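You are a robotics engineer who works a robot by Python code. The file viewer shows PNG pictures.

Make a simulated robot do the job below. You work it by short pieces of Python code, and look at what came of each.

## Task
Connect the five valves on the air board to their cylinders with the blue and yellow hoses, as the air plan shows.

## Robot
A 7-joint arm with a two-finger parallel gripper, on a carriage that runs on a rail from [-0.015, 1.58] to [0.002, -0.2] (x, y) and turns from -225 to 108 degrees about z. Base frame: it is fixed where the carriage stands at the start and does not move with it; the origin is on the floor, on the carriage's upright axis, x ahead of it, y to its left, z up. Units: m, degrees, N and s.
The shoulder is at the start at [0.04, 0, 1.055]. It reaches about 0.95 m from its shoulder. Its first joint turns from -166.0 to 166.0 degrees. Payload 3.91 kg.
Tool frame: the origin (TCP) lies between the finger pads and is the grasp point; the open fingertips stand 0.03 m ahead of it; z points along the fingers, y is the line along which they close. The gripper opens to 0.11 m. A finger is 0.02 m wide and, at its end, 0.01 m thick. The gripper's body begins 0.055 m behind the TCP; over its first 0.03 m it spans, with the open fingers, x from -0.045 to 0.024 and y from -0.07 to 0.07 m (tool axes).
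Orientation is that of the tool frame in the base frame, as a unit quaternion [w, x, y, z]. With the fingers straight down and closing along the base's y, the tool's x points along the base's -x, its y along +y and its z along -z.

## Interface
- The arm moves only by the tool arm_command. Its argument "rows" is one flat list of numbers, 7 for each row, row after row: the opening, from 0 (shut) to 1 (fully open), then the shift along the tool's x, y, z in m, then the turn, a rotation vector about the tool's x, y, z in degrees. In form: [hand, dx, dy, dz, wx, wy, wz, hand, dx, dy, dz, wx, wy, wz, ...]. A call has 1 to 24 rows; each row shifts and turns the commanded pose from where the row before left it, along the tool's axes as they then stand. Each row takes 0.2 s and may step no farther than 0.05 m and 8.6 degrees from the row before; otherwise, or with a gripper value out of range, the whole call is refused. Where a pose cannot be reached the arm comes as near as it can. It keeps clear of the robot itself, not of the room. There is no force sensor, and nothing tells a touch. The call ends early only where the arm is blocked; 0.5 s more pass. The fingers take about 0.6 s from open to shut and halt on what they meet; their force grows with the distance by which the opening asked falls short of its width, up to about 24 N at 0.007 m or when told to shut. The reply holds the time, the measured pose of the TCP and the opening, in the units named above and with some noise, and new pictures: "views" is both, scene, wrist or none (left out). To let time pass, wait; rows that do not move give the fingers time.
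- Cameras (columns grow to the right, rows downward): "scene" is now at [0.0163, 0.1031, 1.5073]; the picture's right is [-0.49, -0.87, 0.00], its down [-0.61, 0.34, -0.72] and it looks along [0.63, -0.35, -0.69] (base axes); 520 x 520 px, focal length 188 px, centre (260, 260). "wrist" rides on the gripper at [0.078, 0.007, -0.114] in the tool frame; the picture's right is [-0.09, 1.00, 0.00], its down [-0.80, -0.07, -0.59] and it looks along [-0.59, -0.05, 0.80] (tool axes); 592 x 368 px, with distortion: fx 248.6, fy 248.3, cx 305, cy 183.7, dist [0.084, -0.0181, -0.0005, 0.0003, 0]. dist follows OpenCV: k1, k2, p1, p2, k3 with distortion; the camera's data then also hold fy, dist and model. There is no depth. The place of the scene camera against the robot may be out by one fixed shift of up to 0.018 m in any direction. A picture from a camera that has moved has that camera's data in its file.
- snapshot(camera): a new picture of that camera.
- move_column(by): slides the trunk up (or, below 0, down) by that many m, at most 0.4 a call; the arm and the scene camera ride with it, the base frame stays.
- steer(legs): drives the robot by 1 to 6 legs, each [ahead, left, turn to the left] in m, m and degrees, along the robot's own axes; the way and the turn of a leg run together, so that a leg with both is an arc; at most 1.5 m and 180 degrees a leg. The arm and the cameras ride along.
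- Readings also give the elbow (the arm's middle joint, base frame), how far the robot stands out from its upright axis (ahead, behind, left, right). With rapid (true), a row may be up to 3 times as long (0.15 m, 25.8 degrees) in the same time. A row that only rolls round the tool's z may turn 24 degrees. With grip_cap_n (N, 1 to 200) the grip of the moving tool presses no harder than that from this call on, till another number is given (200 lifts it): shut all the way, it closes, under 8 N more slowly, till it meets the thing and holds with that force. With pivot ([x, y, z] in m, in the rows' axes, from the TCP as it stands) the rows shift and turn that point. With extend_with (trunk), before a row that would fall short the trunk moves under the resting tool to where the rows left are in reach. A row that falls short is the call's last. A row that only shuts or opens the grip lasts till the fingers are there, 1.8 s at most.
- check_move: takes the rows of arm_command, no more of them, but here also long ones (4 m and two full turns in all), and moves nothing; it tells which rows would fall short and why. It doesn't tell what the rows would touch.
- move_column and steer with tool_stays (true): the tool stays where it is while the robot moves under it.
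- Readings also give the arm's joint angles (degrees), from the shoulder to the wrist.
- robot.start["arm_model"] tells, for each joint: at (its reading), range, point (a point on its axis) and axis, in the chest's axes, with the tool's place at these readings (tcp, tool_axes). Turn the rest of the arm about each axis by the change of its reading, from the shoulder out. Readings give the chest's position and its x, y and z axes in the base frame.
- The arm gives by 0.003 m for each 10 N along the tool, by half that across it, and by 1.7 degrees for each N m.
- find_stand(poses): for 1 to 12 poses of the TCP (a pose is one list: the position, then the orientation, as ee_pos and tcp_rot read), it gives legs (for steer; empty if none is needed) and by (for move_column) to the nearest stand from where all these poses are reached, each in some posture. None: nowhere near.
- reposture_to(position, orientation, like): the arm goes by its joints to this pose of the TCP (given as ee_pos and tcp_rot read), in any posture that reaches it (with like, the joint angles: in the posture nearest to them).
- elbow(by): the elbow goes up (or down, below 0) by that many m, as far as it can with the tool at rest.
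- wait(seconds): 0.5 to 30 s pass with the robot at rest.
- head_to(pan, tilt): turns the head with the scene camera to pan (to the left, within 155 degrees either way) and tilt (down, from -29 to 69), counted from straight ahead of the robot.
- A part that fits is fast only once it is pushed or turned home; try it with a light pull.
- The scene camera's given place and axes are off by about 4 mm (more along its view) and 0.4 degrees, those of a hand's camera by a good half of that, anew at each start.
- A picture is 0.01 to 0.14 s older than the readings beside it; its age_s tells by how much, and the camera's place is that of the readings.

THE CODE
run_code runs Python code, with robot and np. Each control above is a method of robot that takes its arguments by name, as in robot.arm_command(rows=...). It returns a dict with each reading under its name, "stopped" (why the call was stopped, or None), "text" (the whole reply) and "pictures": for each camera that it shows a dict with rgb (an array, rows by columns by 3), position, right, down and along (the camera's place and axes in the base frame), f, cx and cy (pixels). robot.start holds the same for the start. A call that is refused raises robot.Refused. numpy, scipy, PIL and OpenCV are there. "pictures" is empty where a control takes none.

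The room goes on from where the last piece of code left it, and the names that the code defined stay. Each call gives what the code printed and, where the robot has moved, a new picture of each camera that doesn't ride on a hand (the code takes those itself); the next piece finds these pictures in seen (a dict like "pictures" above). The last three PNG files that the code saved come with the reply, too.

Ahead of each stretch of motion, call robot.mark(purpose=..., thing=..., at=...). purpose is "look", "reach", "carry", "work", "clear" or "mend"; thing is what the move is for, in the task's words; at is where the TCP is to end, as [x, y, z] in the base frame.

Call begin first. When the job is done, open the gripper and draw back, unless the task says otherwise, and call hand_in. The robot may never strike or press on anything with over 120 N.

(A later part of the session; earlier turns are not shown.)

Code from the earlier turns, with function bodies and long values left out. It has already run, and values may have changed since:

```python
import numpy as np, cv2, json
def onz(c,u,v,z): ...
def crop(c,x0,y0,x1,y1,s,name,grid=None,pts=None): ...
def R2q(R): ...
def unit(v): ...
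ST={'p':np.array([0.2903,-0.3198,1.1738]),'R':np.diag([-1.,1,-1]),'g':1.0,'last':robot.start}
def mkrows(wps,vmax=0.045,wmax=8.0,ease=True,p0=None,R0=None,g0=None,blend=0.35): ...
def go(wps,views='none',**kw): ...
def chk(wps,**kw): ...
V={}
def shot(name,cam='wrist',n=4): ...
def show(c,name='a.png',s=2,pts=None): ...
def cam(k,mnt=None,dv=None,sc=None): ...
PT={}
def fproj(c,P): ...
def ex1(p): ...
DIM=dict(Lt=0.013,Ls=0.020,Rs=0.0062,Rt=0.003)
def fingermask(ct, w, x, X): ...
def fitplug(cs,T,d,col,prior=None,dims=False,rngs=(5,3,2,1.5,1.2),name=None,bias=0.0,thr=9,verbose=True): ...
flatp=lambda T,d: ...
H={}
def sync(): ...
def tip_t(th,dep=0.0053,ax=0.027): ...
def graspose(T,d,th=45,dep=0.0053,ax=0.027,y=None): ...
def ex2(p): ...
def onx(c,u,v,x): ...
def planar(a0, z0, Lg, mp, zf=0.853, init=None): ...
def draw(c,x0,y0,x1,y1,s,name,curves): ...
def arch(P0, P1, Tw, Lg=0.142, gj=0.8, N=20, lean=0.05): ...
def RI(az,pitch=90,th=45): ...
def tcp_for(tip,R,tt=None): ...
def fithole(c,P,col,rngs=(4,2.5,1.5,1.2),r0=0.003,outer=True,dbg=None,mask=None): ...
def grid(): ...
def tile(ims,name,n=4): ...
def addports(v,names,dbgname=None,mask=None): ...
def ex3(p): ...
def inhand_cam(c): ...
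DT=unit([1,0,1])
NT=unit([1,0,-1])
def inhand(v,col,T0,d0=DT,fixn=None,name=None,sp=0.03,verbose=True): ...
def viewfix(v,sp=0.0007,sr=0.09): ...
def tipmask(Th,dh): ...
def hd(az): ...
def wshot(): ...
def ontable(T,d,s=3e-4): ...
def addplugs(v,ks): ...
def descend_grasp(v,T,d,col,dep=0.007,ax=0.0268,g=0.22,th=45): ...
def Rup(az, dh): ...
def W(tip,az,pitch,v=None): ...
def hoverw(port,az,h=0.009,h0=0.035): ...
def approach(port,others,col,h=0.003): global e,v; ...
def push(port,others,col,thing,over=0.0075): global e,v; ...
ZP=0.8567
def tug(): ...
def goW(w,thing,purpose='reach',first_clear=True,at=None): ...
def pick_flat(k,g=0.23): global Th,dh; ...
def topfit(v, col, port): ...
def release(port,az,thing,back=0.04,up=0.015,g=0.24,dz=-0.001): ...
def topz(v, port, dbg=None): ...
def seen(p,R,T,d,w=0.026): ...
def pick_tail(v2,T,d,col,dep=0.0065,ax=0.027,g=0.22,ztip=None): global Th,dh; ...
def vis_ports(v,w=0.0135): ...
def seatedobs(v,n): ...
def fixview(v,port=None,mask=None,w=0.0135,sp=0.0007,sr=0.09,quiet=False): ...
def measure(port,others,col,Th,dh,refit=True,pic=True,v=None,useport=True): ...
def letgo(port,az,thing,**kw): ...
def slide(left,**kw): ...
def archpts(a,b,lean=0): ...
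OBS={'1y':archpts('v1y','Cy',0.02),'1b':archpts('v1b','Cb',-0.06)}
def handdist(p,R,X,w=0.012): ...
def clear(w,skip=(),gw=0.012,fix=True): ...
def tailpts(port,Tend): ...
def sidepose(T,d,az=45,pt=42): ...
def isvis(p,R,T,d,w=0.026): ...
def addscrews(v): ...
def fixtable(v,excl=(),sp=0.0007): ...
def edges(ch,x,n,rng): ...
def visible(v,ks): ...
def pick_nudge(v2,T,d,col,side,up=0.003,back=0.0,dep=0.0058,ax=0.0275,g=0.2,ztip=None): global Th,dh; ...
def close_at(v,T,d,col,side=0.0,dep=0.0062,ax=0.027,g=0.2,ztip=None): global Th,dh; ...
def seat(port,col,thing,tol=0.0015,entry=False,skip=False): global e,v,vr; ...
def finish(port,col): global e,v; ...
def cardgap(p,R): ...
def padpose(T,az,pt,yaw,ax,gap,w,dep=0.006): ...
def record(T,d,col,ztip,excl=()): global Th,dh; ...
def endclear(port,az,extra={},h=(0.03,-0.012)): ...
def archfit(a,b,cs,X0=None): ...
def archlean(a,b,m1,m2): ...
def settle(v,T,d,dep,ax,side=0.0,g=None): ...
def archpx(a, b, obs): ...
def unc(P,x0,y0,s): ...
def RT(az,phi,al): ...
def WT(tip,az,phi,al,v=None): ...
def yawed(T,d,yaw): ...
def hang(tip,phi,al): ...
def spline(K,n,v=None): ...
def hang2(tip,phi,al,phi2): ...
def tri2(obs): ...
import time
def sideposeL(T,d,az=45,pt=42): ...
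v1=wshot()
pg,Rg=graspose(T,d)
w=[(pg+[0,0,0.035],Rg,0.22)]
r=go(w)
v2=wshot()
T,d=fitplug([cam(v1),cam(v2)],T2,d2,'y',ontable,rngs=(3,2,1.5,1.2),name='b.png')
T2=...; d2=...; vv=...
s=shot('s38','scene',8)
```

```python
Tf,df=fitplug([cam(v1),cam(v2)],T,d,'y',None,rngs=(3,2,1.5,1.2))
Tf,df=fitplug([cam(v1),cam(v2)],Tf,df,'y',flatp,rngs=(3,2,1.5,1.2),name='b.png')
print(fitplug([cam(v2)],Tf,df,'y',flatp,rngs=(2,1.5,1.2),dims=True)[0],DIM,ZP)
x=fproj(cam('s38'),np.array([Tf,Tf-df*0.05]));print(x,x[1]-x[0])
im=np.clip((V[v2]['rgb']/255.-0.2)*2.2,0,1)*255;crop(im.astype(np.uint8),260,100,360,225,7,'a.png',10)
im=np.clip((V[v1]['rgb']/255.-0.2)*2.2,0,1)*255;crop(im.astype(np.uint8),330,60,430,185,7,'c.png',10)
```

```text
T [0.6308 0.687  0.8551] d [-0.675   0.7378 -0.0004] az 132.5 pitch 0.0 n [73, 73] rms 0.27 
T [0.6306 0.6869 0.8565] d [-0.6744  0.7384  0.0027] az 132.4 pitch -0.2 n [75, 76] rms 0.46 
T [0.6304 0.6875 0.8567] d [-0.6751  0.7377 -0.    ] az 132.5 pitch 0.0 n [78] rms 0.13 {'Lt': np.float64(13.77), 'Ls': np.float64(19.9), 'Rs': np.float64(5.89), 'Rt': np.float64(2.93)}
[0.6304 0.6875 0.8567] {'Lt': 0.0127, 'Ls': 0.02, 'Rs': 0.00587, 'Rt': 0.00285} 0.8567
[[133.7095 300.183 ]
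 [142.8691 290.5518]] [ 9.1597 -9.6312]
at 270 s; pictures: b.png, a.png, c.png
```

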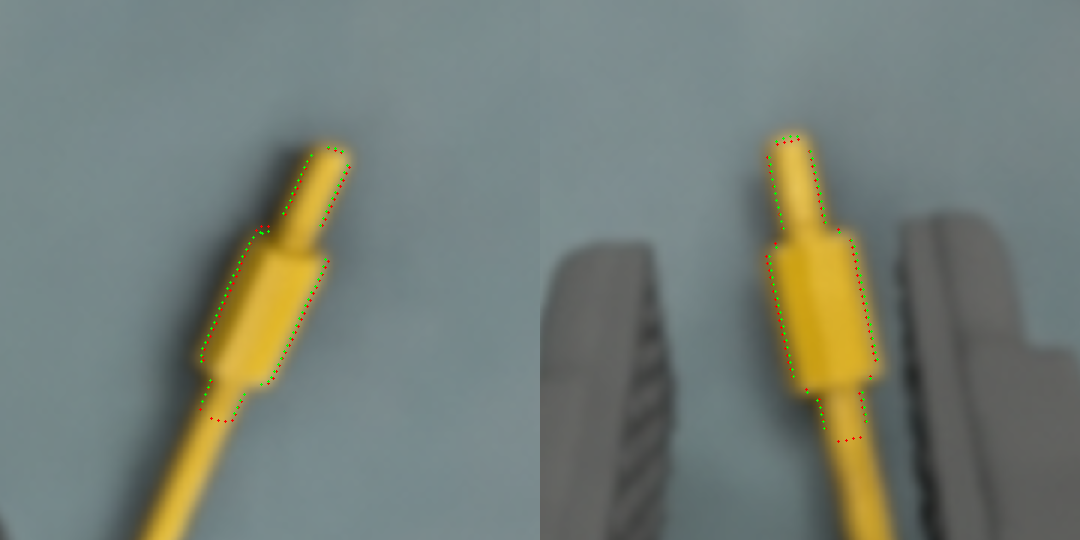

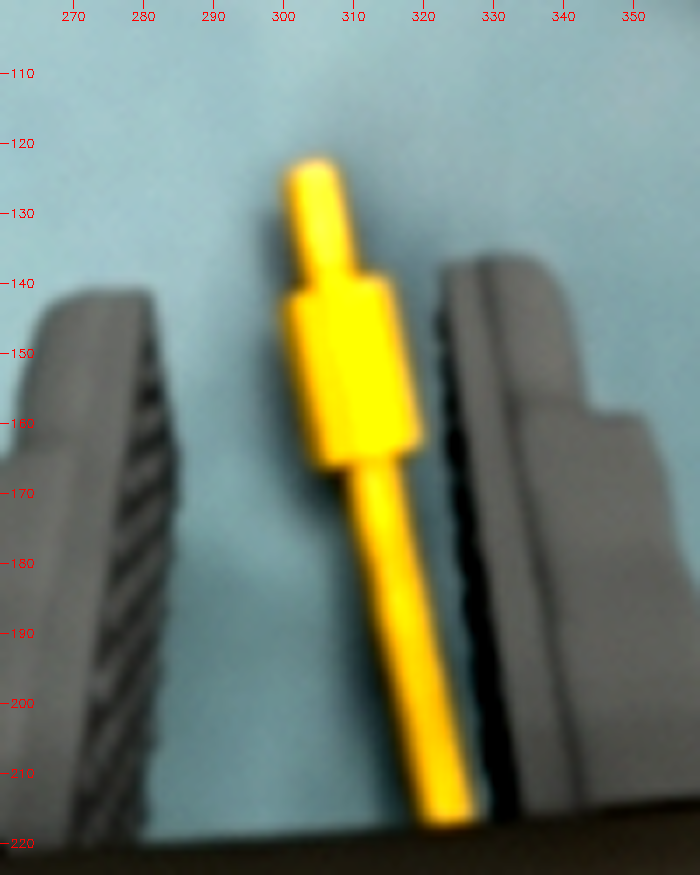

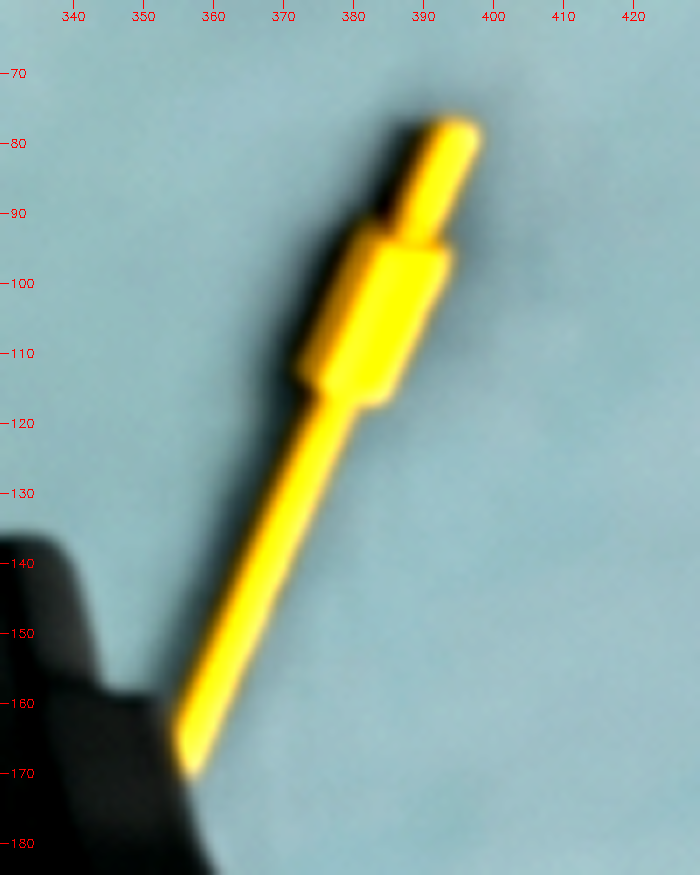

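```python
Tf,df=fitplug([cam(v2)],Tf,df,'y',lambda T_,d_:[(T_[2]-0.8561)/2e-5,(d_[2]+0.02)/1e-3],rngs=(2,1.5,1.2))
T2,d2=yawed(Tf,df,9);pg,Rg=graspose(T2,d2,45,0.0058,0.0262);p,R=cam(v2)['tool'];off=(ST['p']-p)*0.7
w=[(pg+off+[0,0,0.016],Rg,0.24,0.02),(pg+off+[0,0,0.004],Rg,0.24,0.012)];r=chk(w+[(pg+off,Rg,0.24)]);assert 'every row' in r['text']
robot.mark(purpose='reach',thing='yellow hose, free end',at=list(map(float,pg)))
go(w);v3=wshot()
T3,d3=fitplug([cam(v3)],Tf,df,'y',lambda T_,d_:[(T_[2]-0.8561)/2e-5,(d_[2]+0.02)/1e-3],rngs=(3,2,1.5,1.2),name='b.png')
fitplug([cam(v1),cam(v2),cam(v3)],T3,d3,'y',None,rngs=(2,1.5,1.2));show(V[v3],'a.png')
```

```text
T [0.6307 0.6871 0.8561] d [-0.6757  0.7369 -0.02  ] az 132.5 pitch 1.1 n [75] rms 0.24 
5 every row is in reach
t 271.6 pos [0.6559, 0.6548, 0.8829] err mm [ 0.4 -3.7  1.1] deg [ 0.07  0.15 -0.15] w 0.0259 q [-12.9, 72.0, 3.3, 41.2, 38.1, 85.5, 61.3] stop None
T [0.6306 0.6863 0.8561] d [-0.6723  0.74   -0.0199] az 132.3 pitch 1.1 n [103] rms 0.34 
T [0.6306 0.6866 0.856 ] d [-0.6732  0.7394 -0.0012] az 132.3 pitch 0.1 n [76, 75, 100] rms 0.42
at 272 s; pictures: scene, b.png, a.png
```

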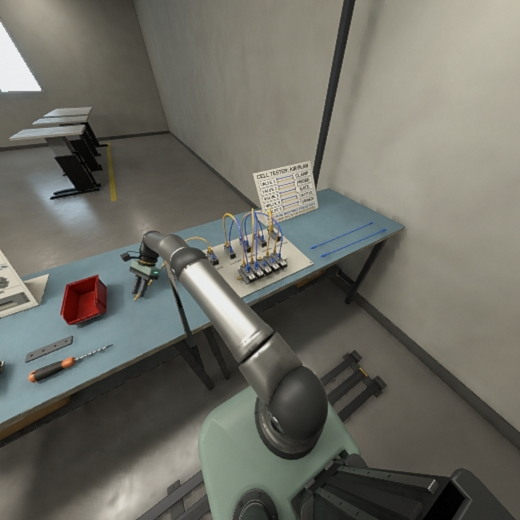

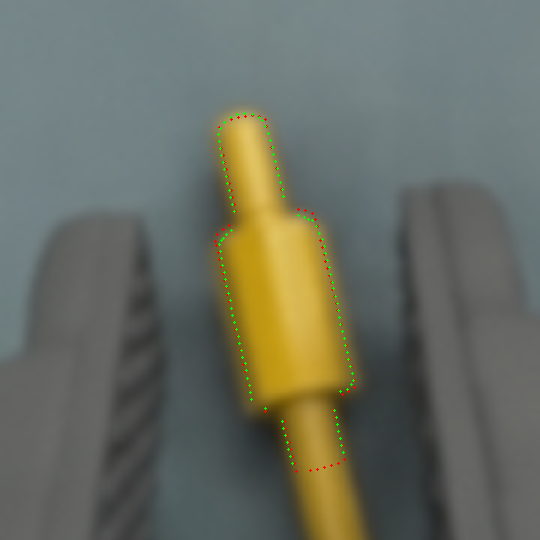

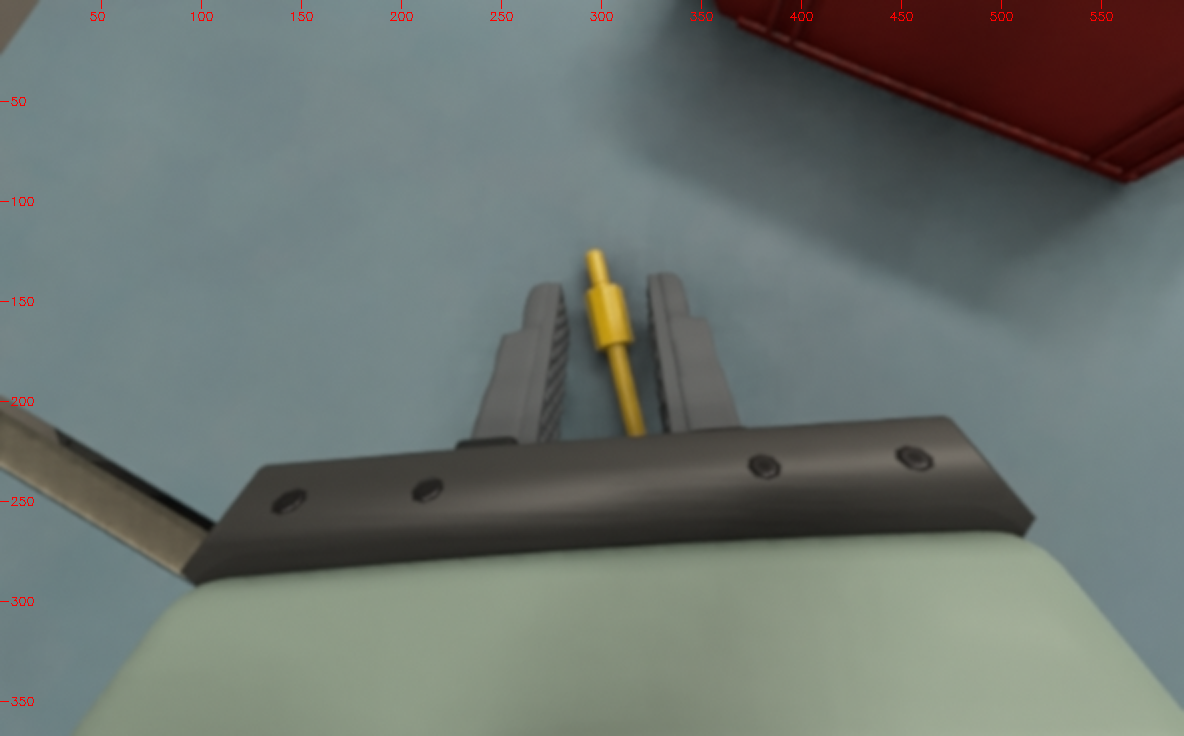

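```python
d3=unit(d3*[1,1,0]-[0,0,0.008]);T3[2]=0.8563
T2,d2=yawed(T3,d3,9)
settle(v3,T2,d2,0.0056,0.0262)
v4=wshot();cc=cam(v4);cc['w']=0.0135;p,R=cc['tool']
T4,d4=fitplug([cc],T2,d2,'y',lambda T_,d_:[(T_[2]-0.8563)/2e-5,(d_[2]+0.008)/1e-3],rngs=(4,3,2,1.5,1.2),name='b.png');Th=R.T@(T4-p);dh=R.T@d4
print('in hand: axial %.1f depth %.1f side %.1f tilt %.1f yaw %.1f'%(Th@DT*1e3,Th@NT*1e3,Th[1]*1e3,np.degrees(np.arcsin(dh@NT)),np.degrees(np.arcsin(dh[1]))));show(V[v4],'a.png')
s=shot('s39','scene',8);crop(s,200,195,310,290,10,'c.png',10)
```

```text
t 272.1 pos [0.6545, 0.6558, 0.88] err mm [-0.9 -3.7  2.1] deg [ 0.07  0.15 -0.15] w 0.0259 q [-13.1, 72.3, 3.3, 41.2, 38.1, 85.2, 61.2] stop None
grasp err mm [-1.1  0.7  1. ]
t 272.7 pos [0.6544, 0.6558, 0.8802] err mm [-1.  -3.7  2.3] deg [ 0.07  0.15 -0.15] w 0.0117 q [-13.1, 72.2, 3.3, 41.2, 38.1, 85.2, 61.2] stop None
T [0.6332 0.6895 0.8563] d [-0.5371  0.8435 -0.0079] az 122.5 pitch 0.5 n [76] rms 0.40 
in hand: axial 40.4 depth -22.4 side 0.8 tilt 0.6 yaw 0.9
at 273 s; pictures: scene, b.png, a.png, c.png
```

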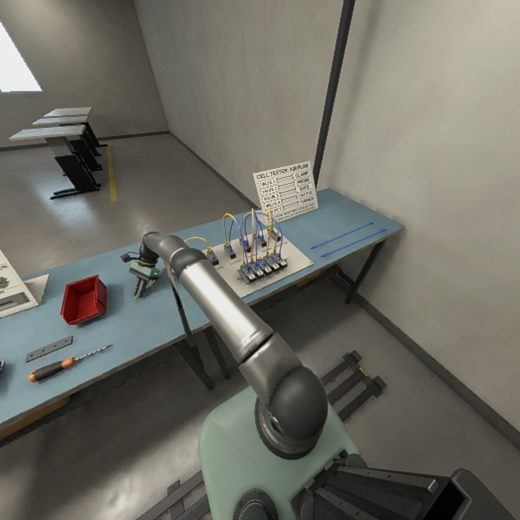

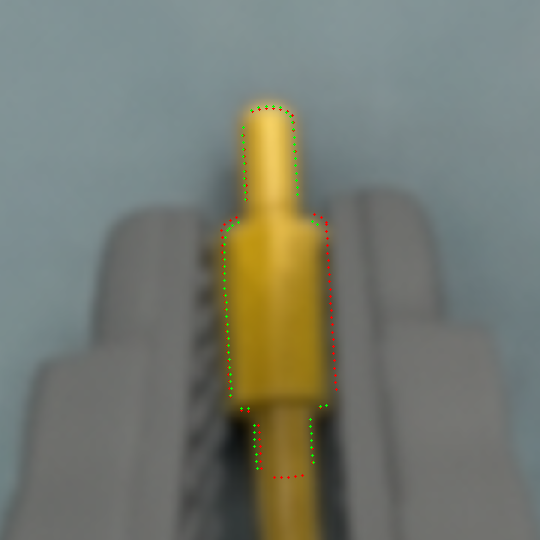

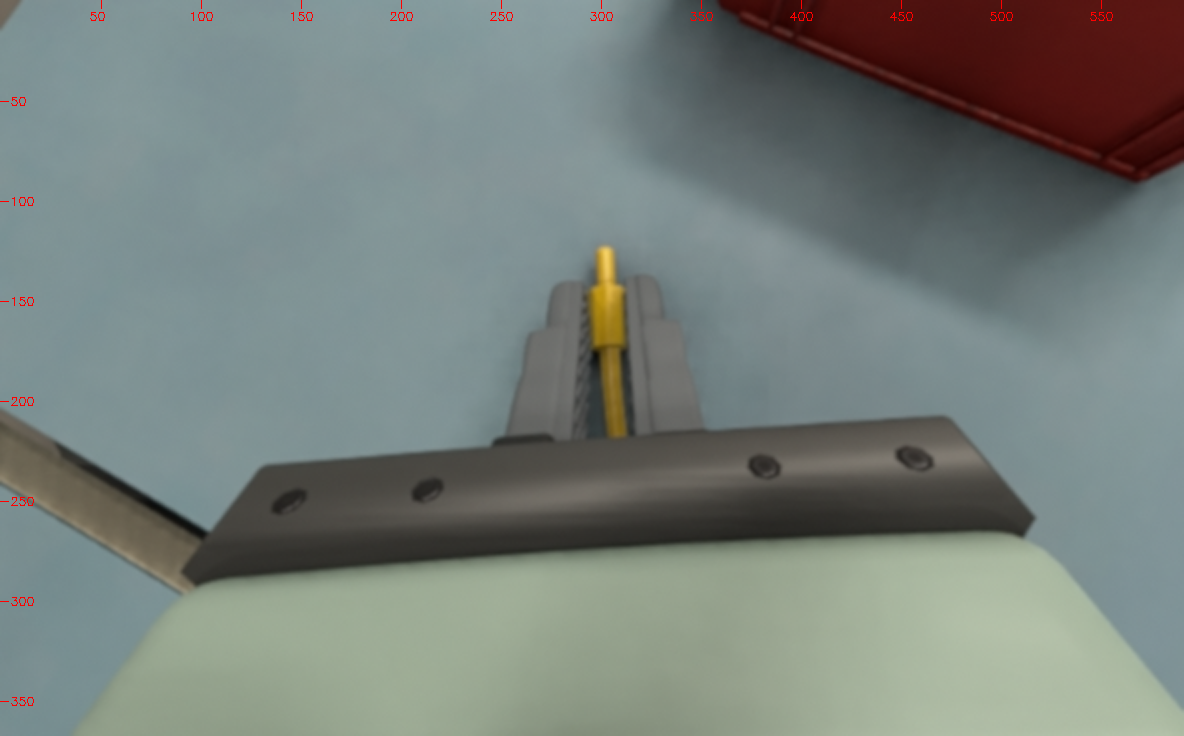

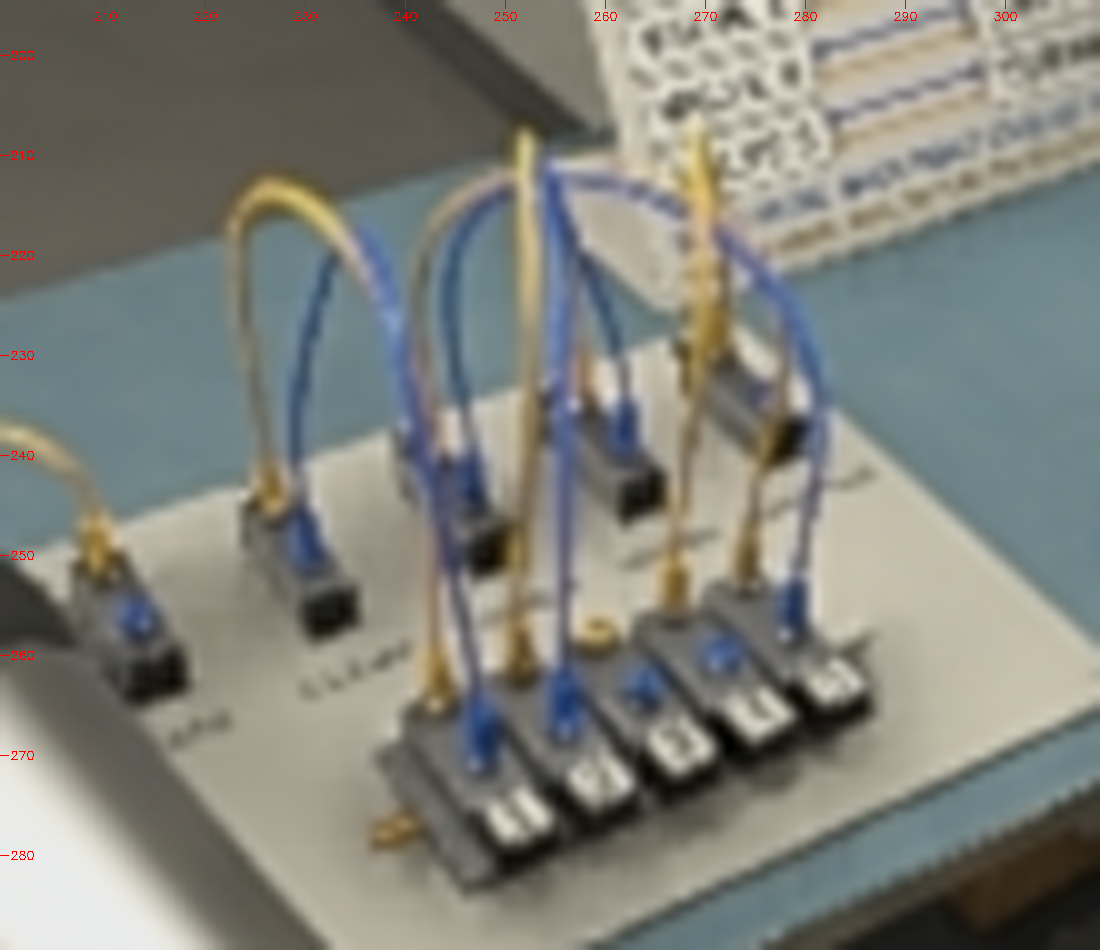

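```python
cA=cam('s30');cB=cam('s39')
PA={'1y':[(250,400),(190,320),(140,230),(145,190),(200,210),(250,265)],'1b':[(230,440),(150,370),(118,290),(135,235),(180,218),(230,270)],'2y':[(300,360),(275,280),(280,210),(320,155),(370,143),(420,160),(465,205)],'2b':[(300,400),(285,310),(290,230),(320,165),(360,160),(420,190),(470,235)],'4y':[(420,330),(390,260),(383,200),(410,148),(455,133),(510,143),(555,175)],'5y':[(478,310),(450,250),(410,205),(370,178),(320,168),(350,220)],'5b':[(480,340),(450,280),(410,220),(360,185),(315,180),(345,240)]}
PB={'1y':[(435,600),(425,470),(400,360),(370,270),(320,205),(270,190),(235,240),(245,360),(262,450)],'1b':[(465,650),(440,540),(410,400),(392,310),(365,240),(335,255),(305,360),(297,460)],'2y':[(522,560),(530,400),(527,250),(525,140),(580,320)],'2b':[(565,600),(562,420),(560,300),(548,170),(590,265),(625,380)],'4y':[(680,520),(695,380),(705,250),(697,150)],'5y':[(755,490),(780,350),(770,270),(560,170),(470,185),(420,270),(425,380)],'5b':[(808,520),(820,400),(790,290),(720,225),(620,185),(520,180),(460,240),(452,350)]}
CY={'1':'C','2':'P','3':'G','4':'S','5':'T'}
for k in PA: OBS[k]=archpx('v'+k,CY[k[0]]+k[1],[(cA,unc(PA[k],20,215,4)),(cB,unc(PB[k],200,195,10))])
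OBS.pop('tail',None)
draw(cB,200,195,310,290,10,'c.png',[OBS[k] for k in PA])
print({k:X[X[:,2].argmax()].round(3) for k,X in OBS.items()})
for az in(-10,-5,0,5,10,15): endclear('v3y',az)
```

```text
v1y Cy [-10.  -7.  -3.  17.   1.   1.   0.] 10.9
v1b Cb [-13.  14.   2.  14.  11.   2.   0.] 10.0
v2y Py [ 10. -11.  -3.  12.   3.  -1.  -0.] 5.2
v2b Pb [ 29. -15.   1.  38.  12.  -2.  -2.] 10.5
v4y Sy [  9. -13.  -3. -17.   7.   1.   2.] 8.1
v5y Ty [ -6. -22.  -4.  -9.  -2.  -1.   1.] 7.3
v5b Tb [-24. -12.  -2.  19.  -6.  -7.   0.] 11.5
{'1y': array([0.645, 0.233, 1.102]), '1b': array([0.599, 0.227, 1.105]), '5b': array([0.613, 0.103, 1.092]), '5y': array([0.622, 0.107, 1.096]), '2y': array([0.646, 0.136, 1.091]), '2b': array([0.633, 0.133, 1.09 ]), '4y': array([0.623, 0.069, 1.091]), 'bin': array([0.63 , 0.785, 0.922])}
v3y -10 {'1y': '18 body', '1b': '2 body', '5b': '26 body', '2y': '8 finger', '2b': '-4 finger', '4y': '17 finger', 'ports': '15 finger'}
v3y -5 {'1y': '25 body', '1b': '7 body', '5b': '21 body', '2y': '9 finger', '2b': '-1 finger', '4y': '15 finger', 'ports': '16 finger'}
v3y 0 {'1y': '31 body', '1b': '12 body', '5b': '17 body', '2y': '11 finger', '2b': '1 finger', '4y': '13 finger', 'ports': '16 finger'}
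v3y 5 {'1b': '15 body', '5b': '12 body', '5y': '32 body', '2y': '14 finger', '2b': '3 finger', '4y': '11 finger', 'ports': '15 tip'}
v3y 10 {'1b': '19 body', '5b': '6 body', '5y': '26 body', '2y': '16 finger', '2b': '6 finger', '4y': '10 finger', 'ports': '14 tip'}
v3y 15 {'1b': '25 body', '5b': '1 body', '5y': '20 body', '2y': '18 tip', '2b': '8 finger', '4y': '9 finger', 'ports': '13 tip'}
at 273 s; pictures: c.png
```

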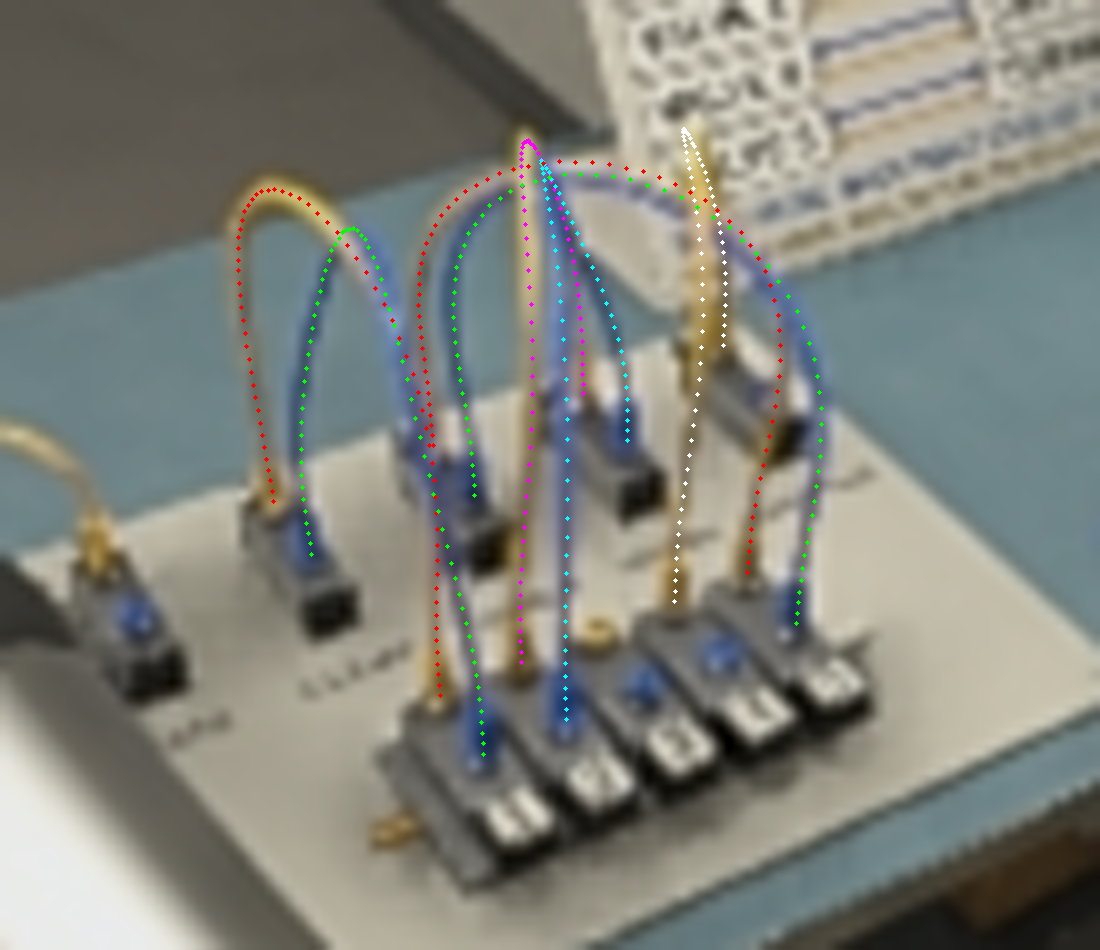

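```python
az=8;dh=unit(dh*[1,0.5,1]);Th[1]=0.0005
def splineW(K,n,vf=lambda q:0.045):
    return [W(q[:3],q[3],q[4],vf(q)) for q in spline(K,n)]
K=[[0.633,0.682,0.89,-56,5],[0.605,0.56,1.01,-45,24],[0.578,0.42,1.105,-27,38],[0.555,0.29,1.135,-5,47],[0.522,0.20,1.115,11,58],[0.497,0.156,1.05,10,75],[0.498,0.149,0.99,az,88],[0.522,0.152,0.95,az,90]]
w=[W(K[0][:3],*K[0][3:],0.03)]+splineW(K,21,lambda q:0.045 if q[2]>1.0 or q[1]>0.3 else 0.03)+hoverw('v3y',az,h=0.007,h0=0.022)
clear(w+hoverw('v3y',az,-0.012,0)[1:],skip=('v3y',));chk(w);print(len(mkrows(w)[0]))
A=np.concatenate(list(OBS.values()));print([round(float(np.linalg.norm(A-q[:3],axis=1).min()),3) for q in spline(K,21)])
```

```text
{'1y': '42mm body @47/48 (end 42)', '1b': '17mm body @47/48 (end 17)', '5b': '10mm body @47/48 (end 10)', '5y': '30mm body @47/48 (end 30)', '2y': '15mm finger @45/48 (end 17)', '2b': '7mm finger @44/48 (end 10)', '4y': '11mm finger @47/48 (end 11)', 'ports': '15mm tip @47/48 (end 15)'}
23 every row is in reach
23
[0.142, 0.19, 0.243, 0.282, 0.232, 0.186, 0.142, 0.102, 0.07, 0.047, 0.044, 0.056, 0.068, 0.057, 0.05, 0.044, 0.042, 0.043, 0.043, 0.043, 0.045]
at 273 s; pictures: scene
```

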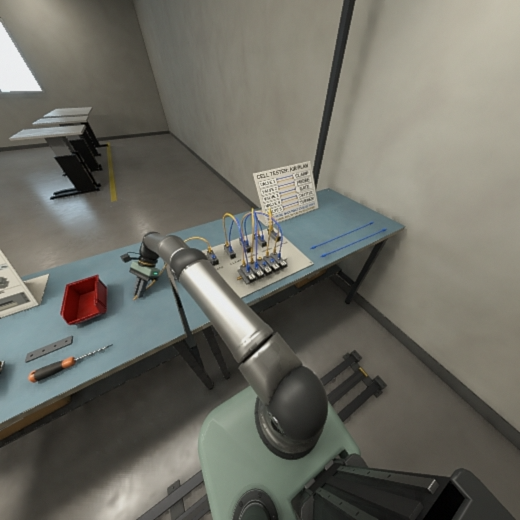

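```python
goW(w,'yellow hose to valve 3 yellow port','carry')
e,Th,dh,v=measure('v3y',None,'y',Th,dh);show(V[v],'b.png')
s=shot('s40','scene',8);crop(s,190,185,320,300,8,'c.png',10)
```

```text
t 277.8 pos [0.5226, 0.1462, 0.9613] err mm [-1.2 -5.7  2.5] deg [ 0.03  0.34 -0.21] w 0.0117 q [33.0, 23.7, -1.7, 123.6, 97.7, 29.2, -131.3] stop None
w146 fix mm [-0.3  0.9  0.7] v3y(-0.0,-0.6) v3b(-0.3,0.2) v4b(0.2,0.3) v1b[0.2] v2b[0.2] v4y[0.4] v5b[-0.3]
w146 tip axial 39.91 depth -22.43 side 0.04 mm; tilt 0.6 yaw -0.5
w146 tip-port mm [-2.21 -5.82 10.19] dir [-0.003 -0.017 -1.   ] port in tool (ax,depth,side) [10.16 -2.93  5.54]
at 278 s; pictures: scene, a.png, b.png, c.png
```

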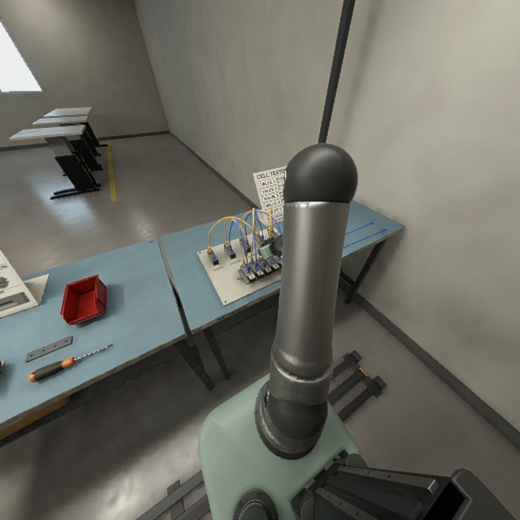

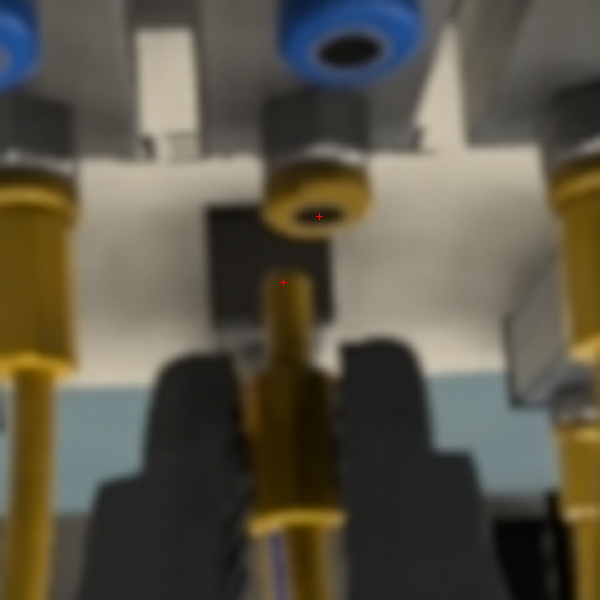

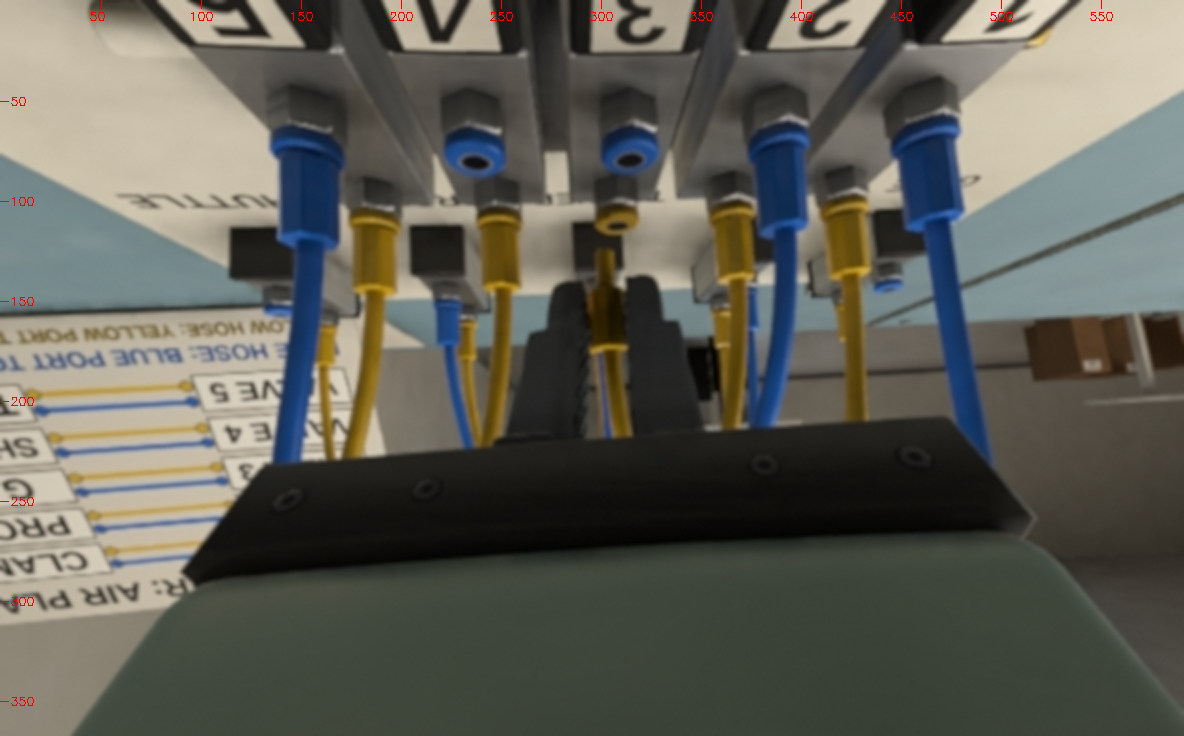

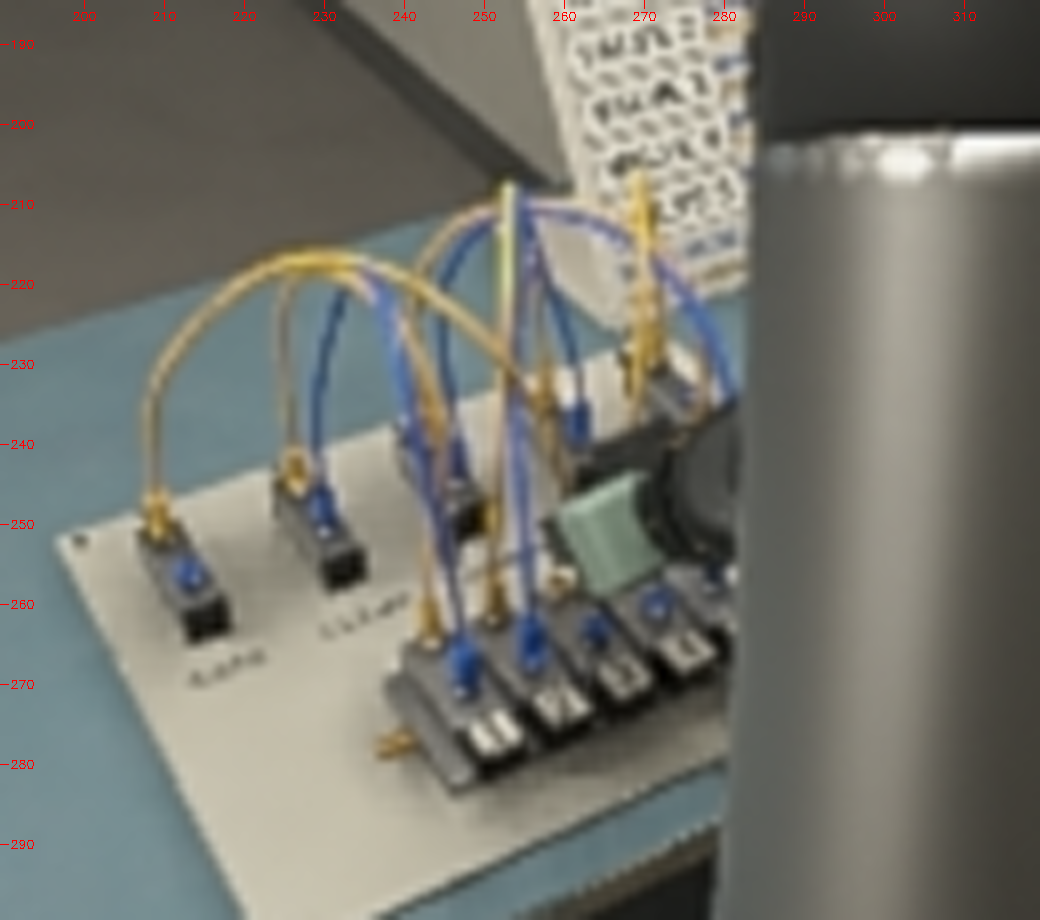

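```python
seat('v3y','y','yellow hose into valve 3 yellow port')
end=letgo('v3y',8,'yellow hose at valve 3',g=0.21,back=0.06,up=0.018)
```

```text
t 278.6 pos [0.5238, 0.1543, 0.9539] err mm [-2.2 -3.5  2.2] deg [-0.01  0.34 -0.11] w 0.0117 q [32.2, 24.5, -1.4, 124.0, 100.9, 28.8, -134.1] stop None
w147 fix mm [ 1.1 -0.3  0.3] v3b(-0.6,0.1) v4b(0.2,0.2) v3y(-0.3,-0.9) v1y[0.3] v1b[-0.2] v2b[0.3] v4y[0.4] v5y[0.6] v5b[-0.4]
w147 tip-port mm [0.66 1.58 2.55] dir [-0.003 -0.018 -1.   ] port in tool (ax,depth,side) [ 2.56  0.88 -1.45]
t 279.2 pos [0.5245, 0.1532, 0.9524] err mm [-1.  -3.3  1.3] deg [ 0.03  0.45 -0.21] w 0.0117 q [32.4, 24.6, -1.5, 124.0, 101.0, 29.0, -134.3] stop None
w148 fix mm [-0.2  0.4  0.5] v3b(-0.5,0.1) v4b(0.1,0.1) v3y(0.2,-0.2) v1y[0.3] v1b[-0.2] v2b[0.2] v5y[0.5] v5b[-0.5]
w148 tip-port mm [-0.01  0.62  1.57] dir [-0.003 -0.017 -1.   ] port in tool (ax,depth,side) [ 1.58  0.08 -0.6 ]
t 280.3 pos [0.5231, 0.1521, 0.9383] err mm [-2.4 -4.   8.6] deg [-0.15 -0.65 -0.19] w 0.0117 q [32.0, 26.7, -2.1, 124.6, 107.1, 30.4, -141.0] stop None
w149 fix mm [-0.6  0.2  1.1] v4b(0.0,0.2) v1y[0.1] v1b[-0.0] v5y[0.4] v5b[-0.5]
w149 tip-port mm [ -0.09  -0.16 -12.1 ] dir [ 0.015 -0.02  -1.   ] port in tool (ax,depth,side) [-12.09  -0.37  -0.01]
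depth by reading 12.5, top 20.4
t 281.0 pos [0.525, 0.1522, 0.938] err mm [-0.5 -3.9 -0.8] deg [ 0.03  0.45 -0.21] w 0.0117 q [32.0, 26.3, -1.9, 124.3, 104.4, 29.5, -138.1] stop None
w150 fix mm [-0.8  0.5  0.8] v4b(-0.0,0.1) v1y[0.2] v1b[0.0] v5y[0.4] v5b[-0.3]
w150 tip-port mm [ -0.29  -0.2  -12.2 ] dir [-0.004 -0.018 -1.   ] port in tool (ax,depth,side) [-12.2   -0.35   0.07]
after pull: moved -0.1 mm, top 20.4
t 281.6 pos [0.5255, 0.154, 0.9384] err mm [ 0.  -2.1  0.6] deg [ 0.19  0.25 -0.28] w 0.0235 q [32.0, 26.4, -1.8, 124.2, 104.4, 29.7, -138.0] stop None
w151 fix mm [-0.4  0.2  1.2] v4b(-0.1,0.2) v1y[0.3] v1b[-0.0] v5y[1.0] v5b[-0.3]
top after release 20.4
at 282 s; pictures: scene, b.png, a.png, c.png
```

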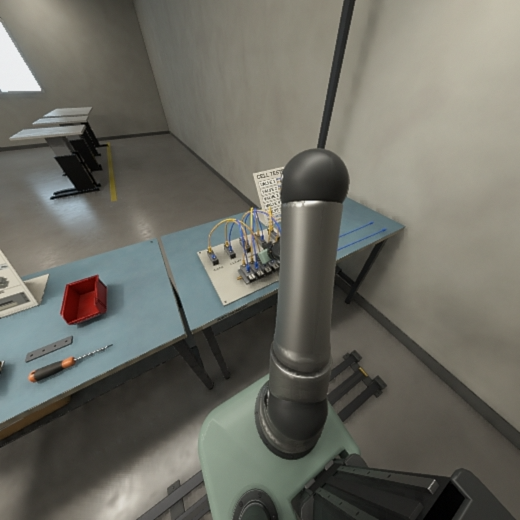

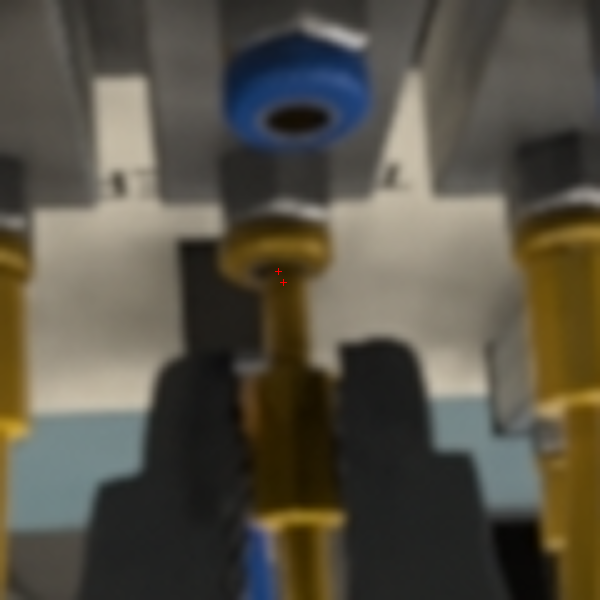

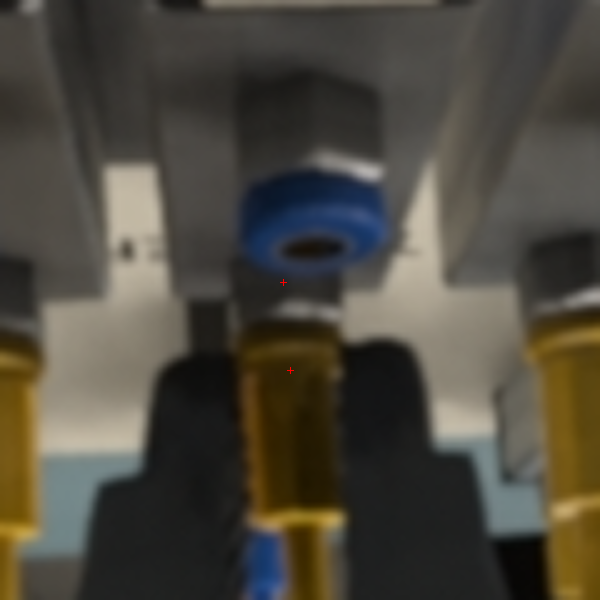

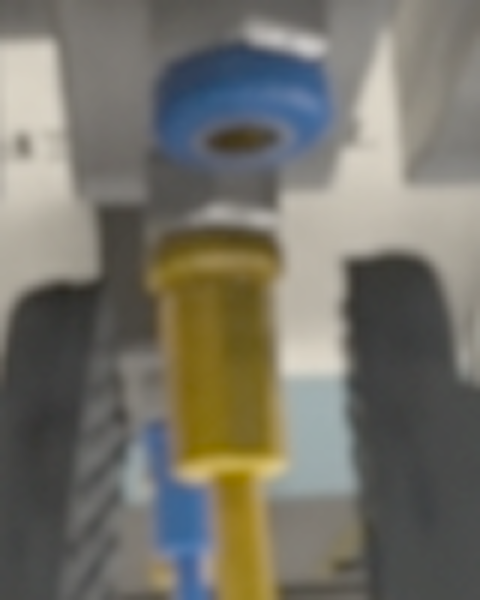

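```python
OBS['3y']=archlean('v3y','Gy',0.0,0.0)
pg,Rg=graspose(*H['B1'],dep=0.0058,ax=0.0268)
w=[(end,None,0.21,0.03),([0.425,0.10,0.995],RI(2,78),0.24),([0.435,-0.005,0.985],RI(-45,40),0.24)]
clear(w,gw=0.023,skip=('v3y',));chk(w)
def P7(p,R): return [float(x) for x in p]+[float(x) for x in R2q(R)]
Th0=Th.copy()
ps=[P7(pg,Rg),P7(*W(PT['Gb'],-12,90)[:2]),P7(*graspose(np.array([0.585,0.69,0.856]),hd(120)))]
print(robot.find_stand(poses=ps))
```

```text
{'1b': '22mm body @0/30 (end 186)', '5b': '18mm body @0/30 (end 39)', '5y': '42mm body @0/30 (end 60)', '2y': '16mm tip @0/30 (end 148)', '2b': '5mm finger @0/30 (end 132)', '4y': '17mm finger @0/30 (end 87)', '3y': '5mm tip @0/30 (end 136)', 'ports': '10mm tip @0/30 (end 89)'}
13 every row is in reach
{'stopped': None, 'text': 'legs: [[0.0012, -0.139, 0.0], [0.0, 0.0, 15.0]]\nby: 0.0', 'legs': [[0.0012, -0.139, 0.0], [0.0, 0.0, 15.0]], 'by': 0.0, 'pictures': {}}
at 282 s; pictures: scene
```

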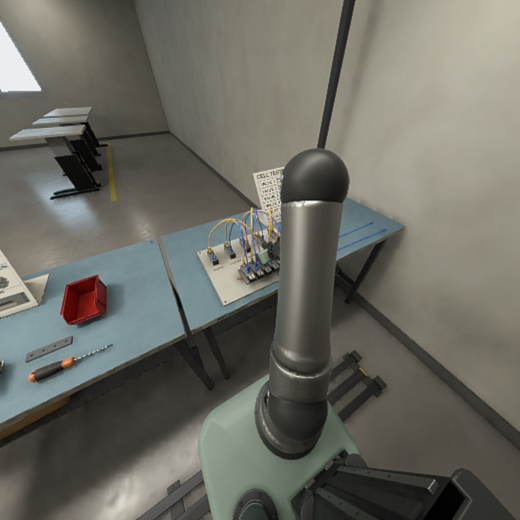

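```python
go(w[:1],ease=False);goW(w[1:],'blue hose, first end',at=pg)
r=slide(-0.145)
w=[(pg+[0,0,0.028],Rg,0.24)];clear(w,gw=0.026);r=chk(w+[(pg,Rg,0.23)])
s=shot('s41','scene',8);crop(s,150,190,330,320,6,'c.png',10)
```

```text
t 282.7 pos [0.4643, 0.1437, 0.9583] err mm [-1.8 -4.   1.5] deg [ 0.14  0.35 -0.17] w 0.0235 q [35.7, 19.7, -4.8, 131.5, 98.9, 33.6, -137.8] stop None
t 285.3 pos [0.4318, -0.0064, 0.9856] err mm [-3.2 -1.4  0.6] deg [0.21 0.12 0.03] w 0.0264 q [18.4, 37.6, -36.0, 90.0, 22.6, 65.5, -15.2] stop None
time_s: 286.8
ee_pos: [0.4326, -0.1593, 0.9848]
tcp_rot: [-0.043, 0.383, 0.922, 0.017]
width: 0.0264
joint angles: [18.4, 37.6, -36.0, 89.9, 22.6, 65.6, -15.1]
elbow: [0.2732, 0.1095, 1.3384]
trunk travel left (down, up): [-0.5, 0.09]
robot x, y, heading: [-0.0028, 0.214, -0.4]
stands out: [0.506, 0.209, 1.578, 0.625]
chest position: [-0.0012, 0.2136, 1.0548]
chest axes: [[1.0, -0.0059, 0.0002], [0.0059, 1.0, 0.0001], [-0.0002, -0.0001, 1.0]]
head pan, tilt: [-29.2, 43.9]
t 286.8 pos [0.4326, -0.1593, 0.9848] err mm [-3.5 -3.7 -0. ] deg [0.14 0.28 0.12] w 0.0264 q [18.4, 37.6, -36.0, 89.9, 22.6, 65.6, -15.1] stop None
{}
10 every row is in reach
at 287 s; pictures: scene, c.png
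```

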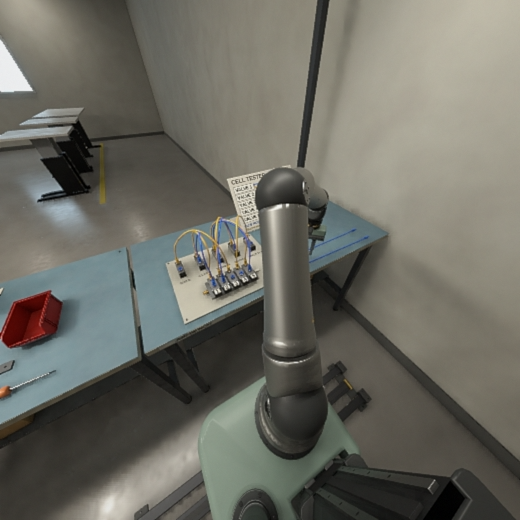

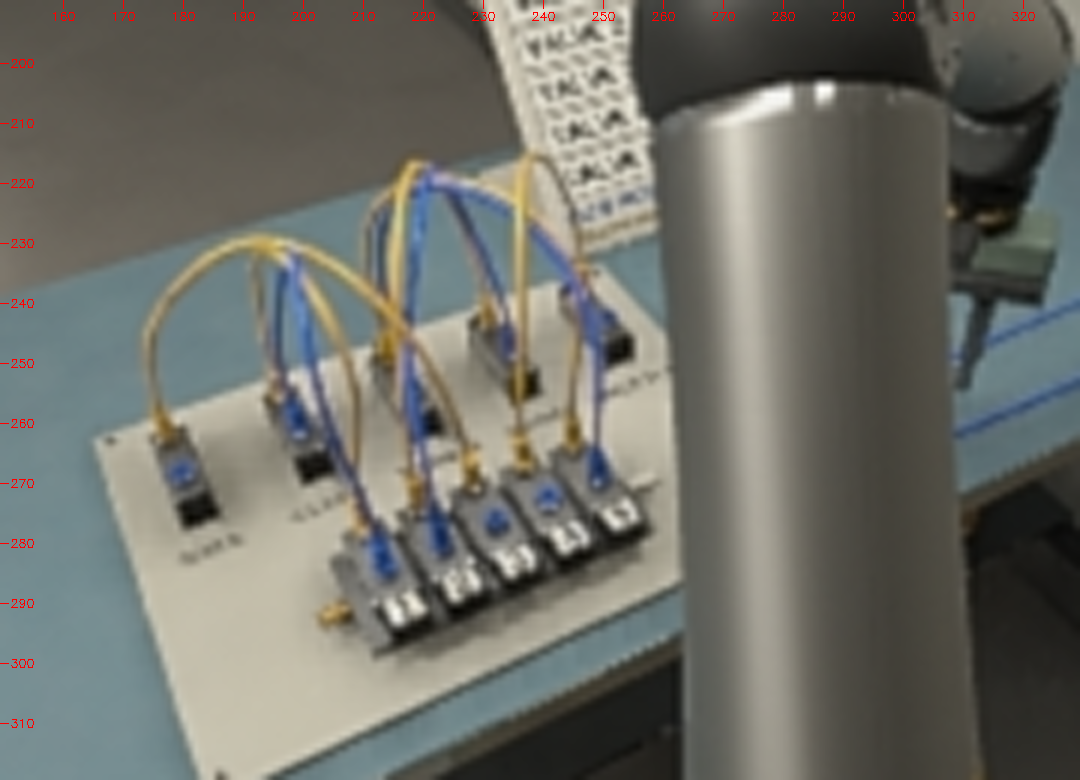

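```python
go([(pg+[0.002,0.002,0.028],Rg,0.24)])
pick_flat('B1',g=0.23)
```

```text
t 289.6 pos [0.4519, -0.1792, 0.9069] err mm [-3.  -2.6  0.1] deg [-0.    0.47  0.3 ] w 0.0264 q [38.6, 63.8, -28.1, 60.6, 45.4, 103.8, 21.7] stop None
T [ 0.4528 -0.1382  0.8567] d [0.0205 0.9998 0.    ] az 88.8 pitch -0.0 n [80] rms 0.24 
t 290.6 pos [0.4512, -0.1796, 0.8793] err mm [-3.4 -2.7  0.2] deg [-0.02  0.45 -0.13] w 0.0255 q [39.1, 66.0, -27.4, 60.8, 46.1, 101.4, 21.2] stop None
grasp err mm [-0.8 -0.5  0.5]
t 291.2 pos [0.4512, -0.1795, 0.8796] err mm [-3.4 -2.6  0.5] deg [-0.02  0.45 -0.13] w 0.011 q [39.1, 66.0, -27.4, 60.8, 46.1, 101.5, 21.2] stop None
T [ 0.4512 -0.1378  0.8567] d [0.0138 0.9999 0.0001] az 89.2 pitch -0.0 n [101] rms 0.45 
in hand: axial 42.1 depth -22.6 side -0.4 tilt 0.1 yaw -0.5 ['B3']
at 291 s; pictures: scene, b.png, a.png
```

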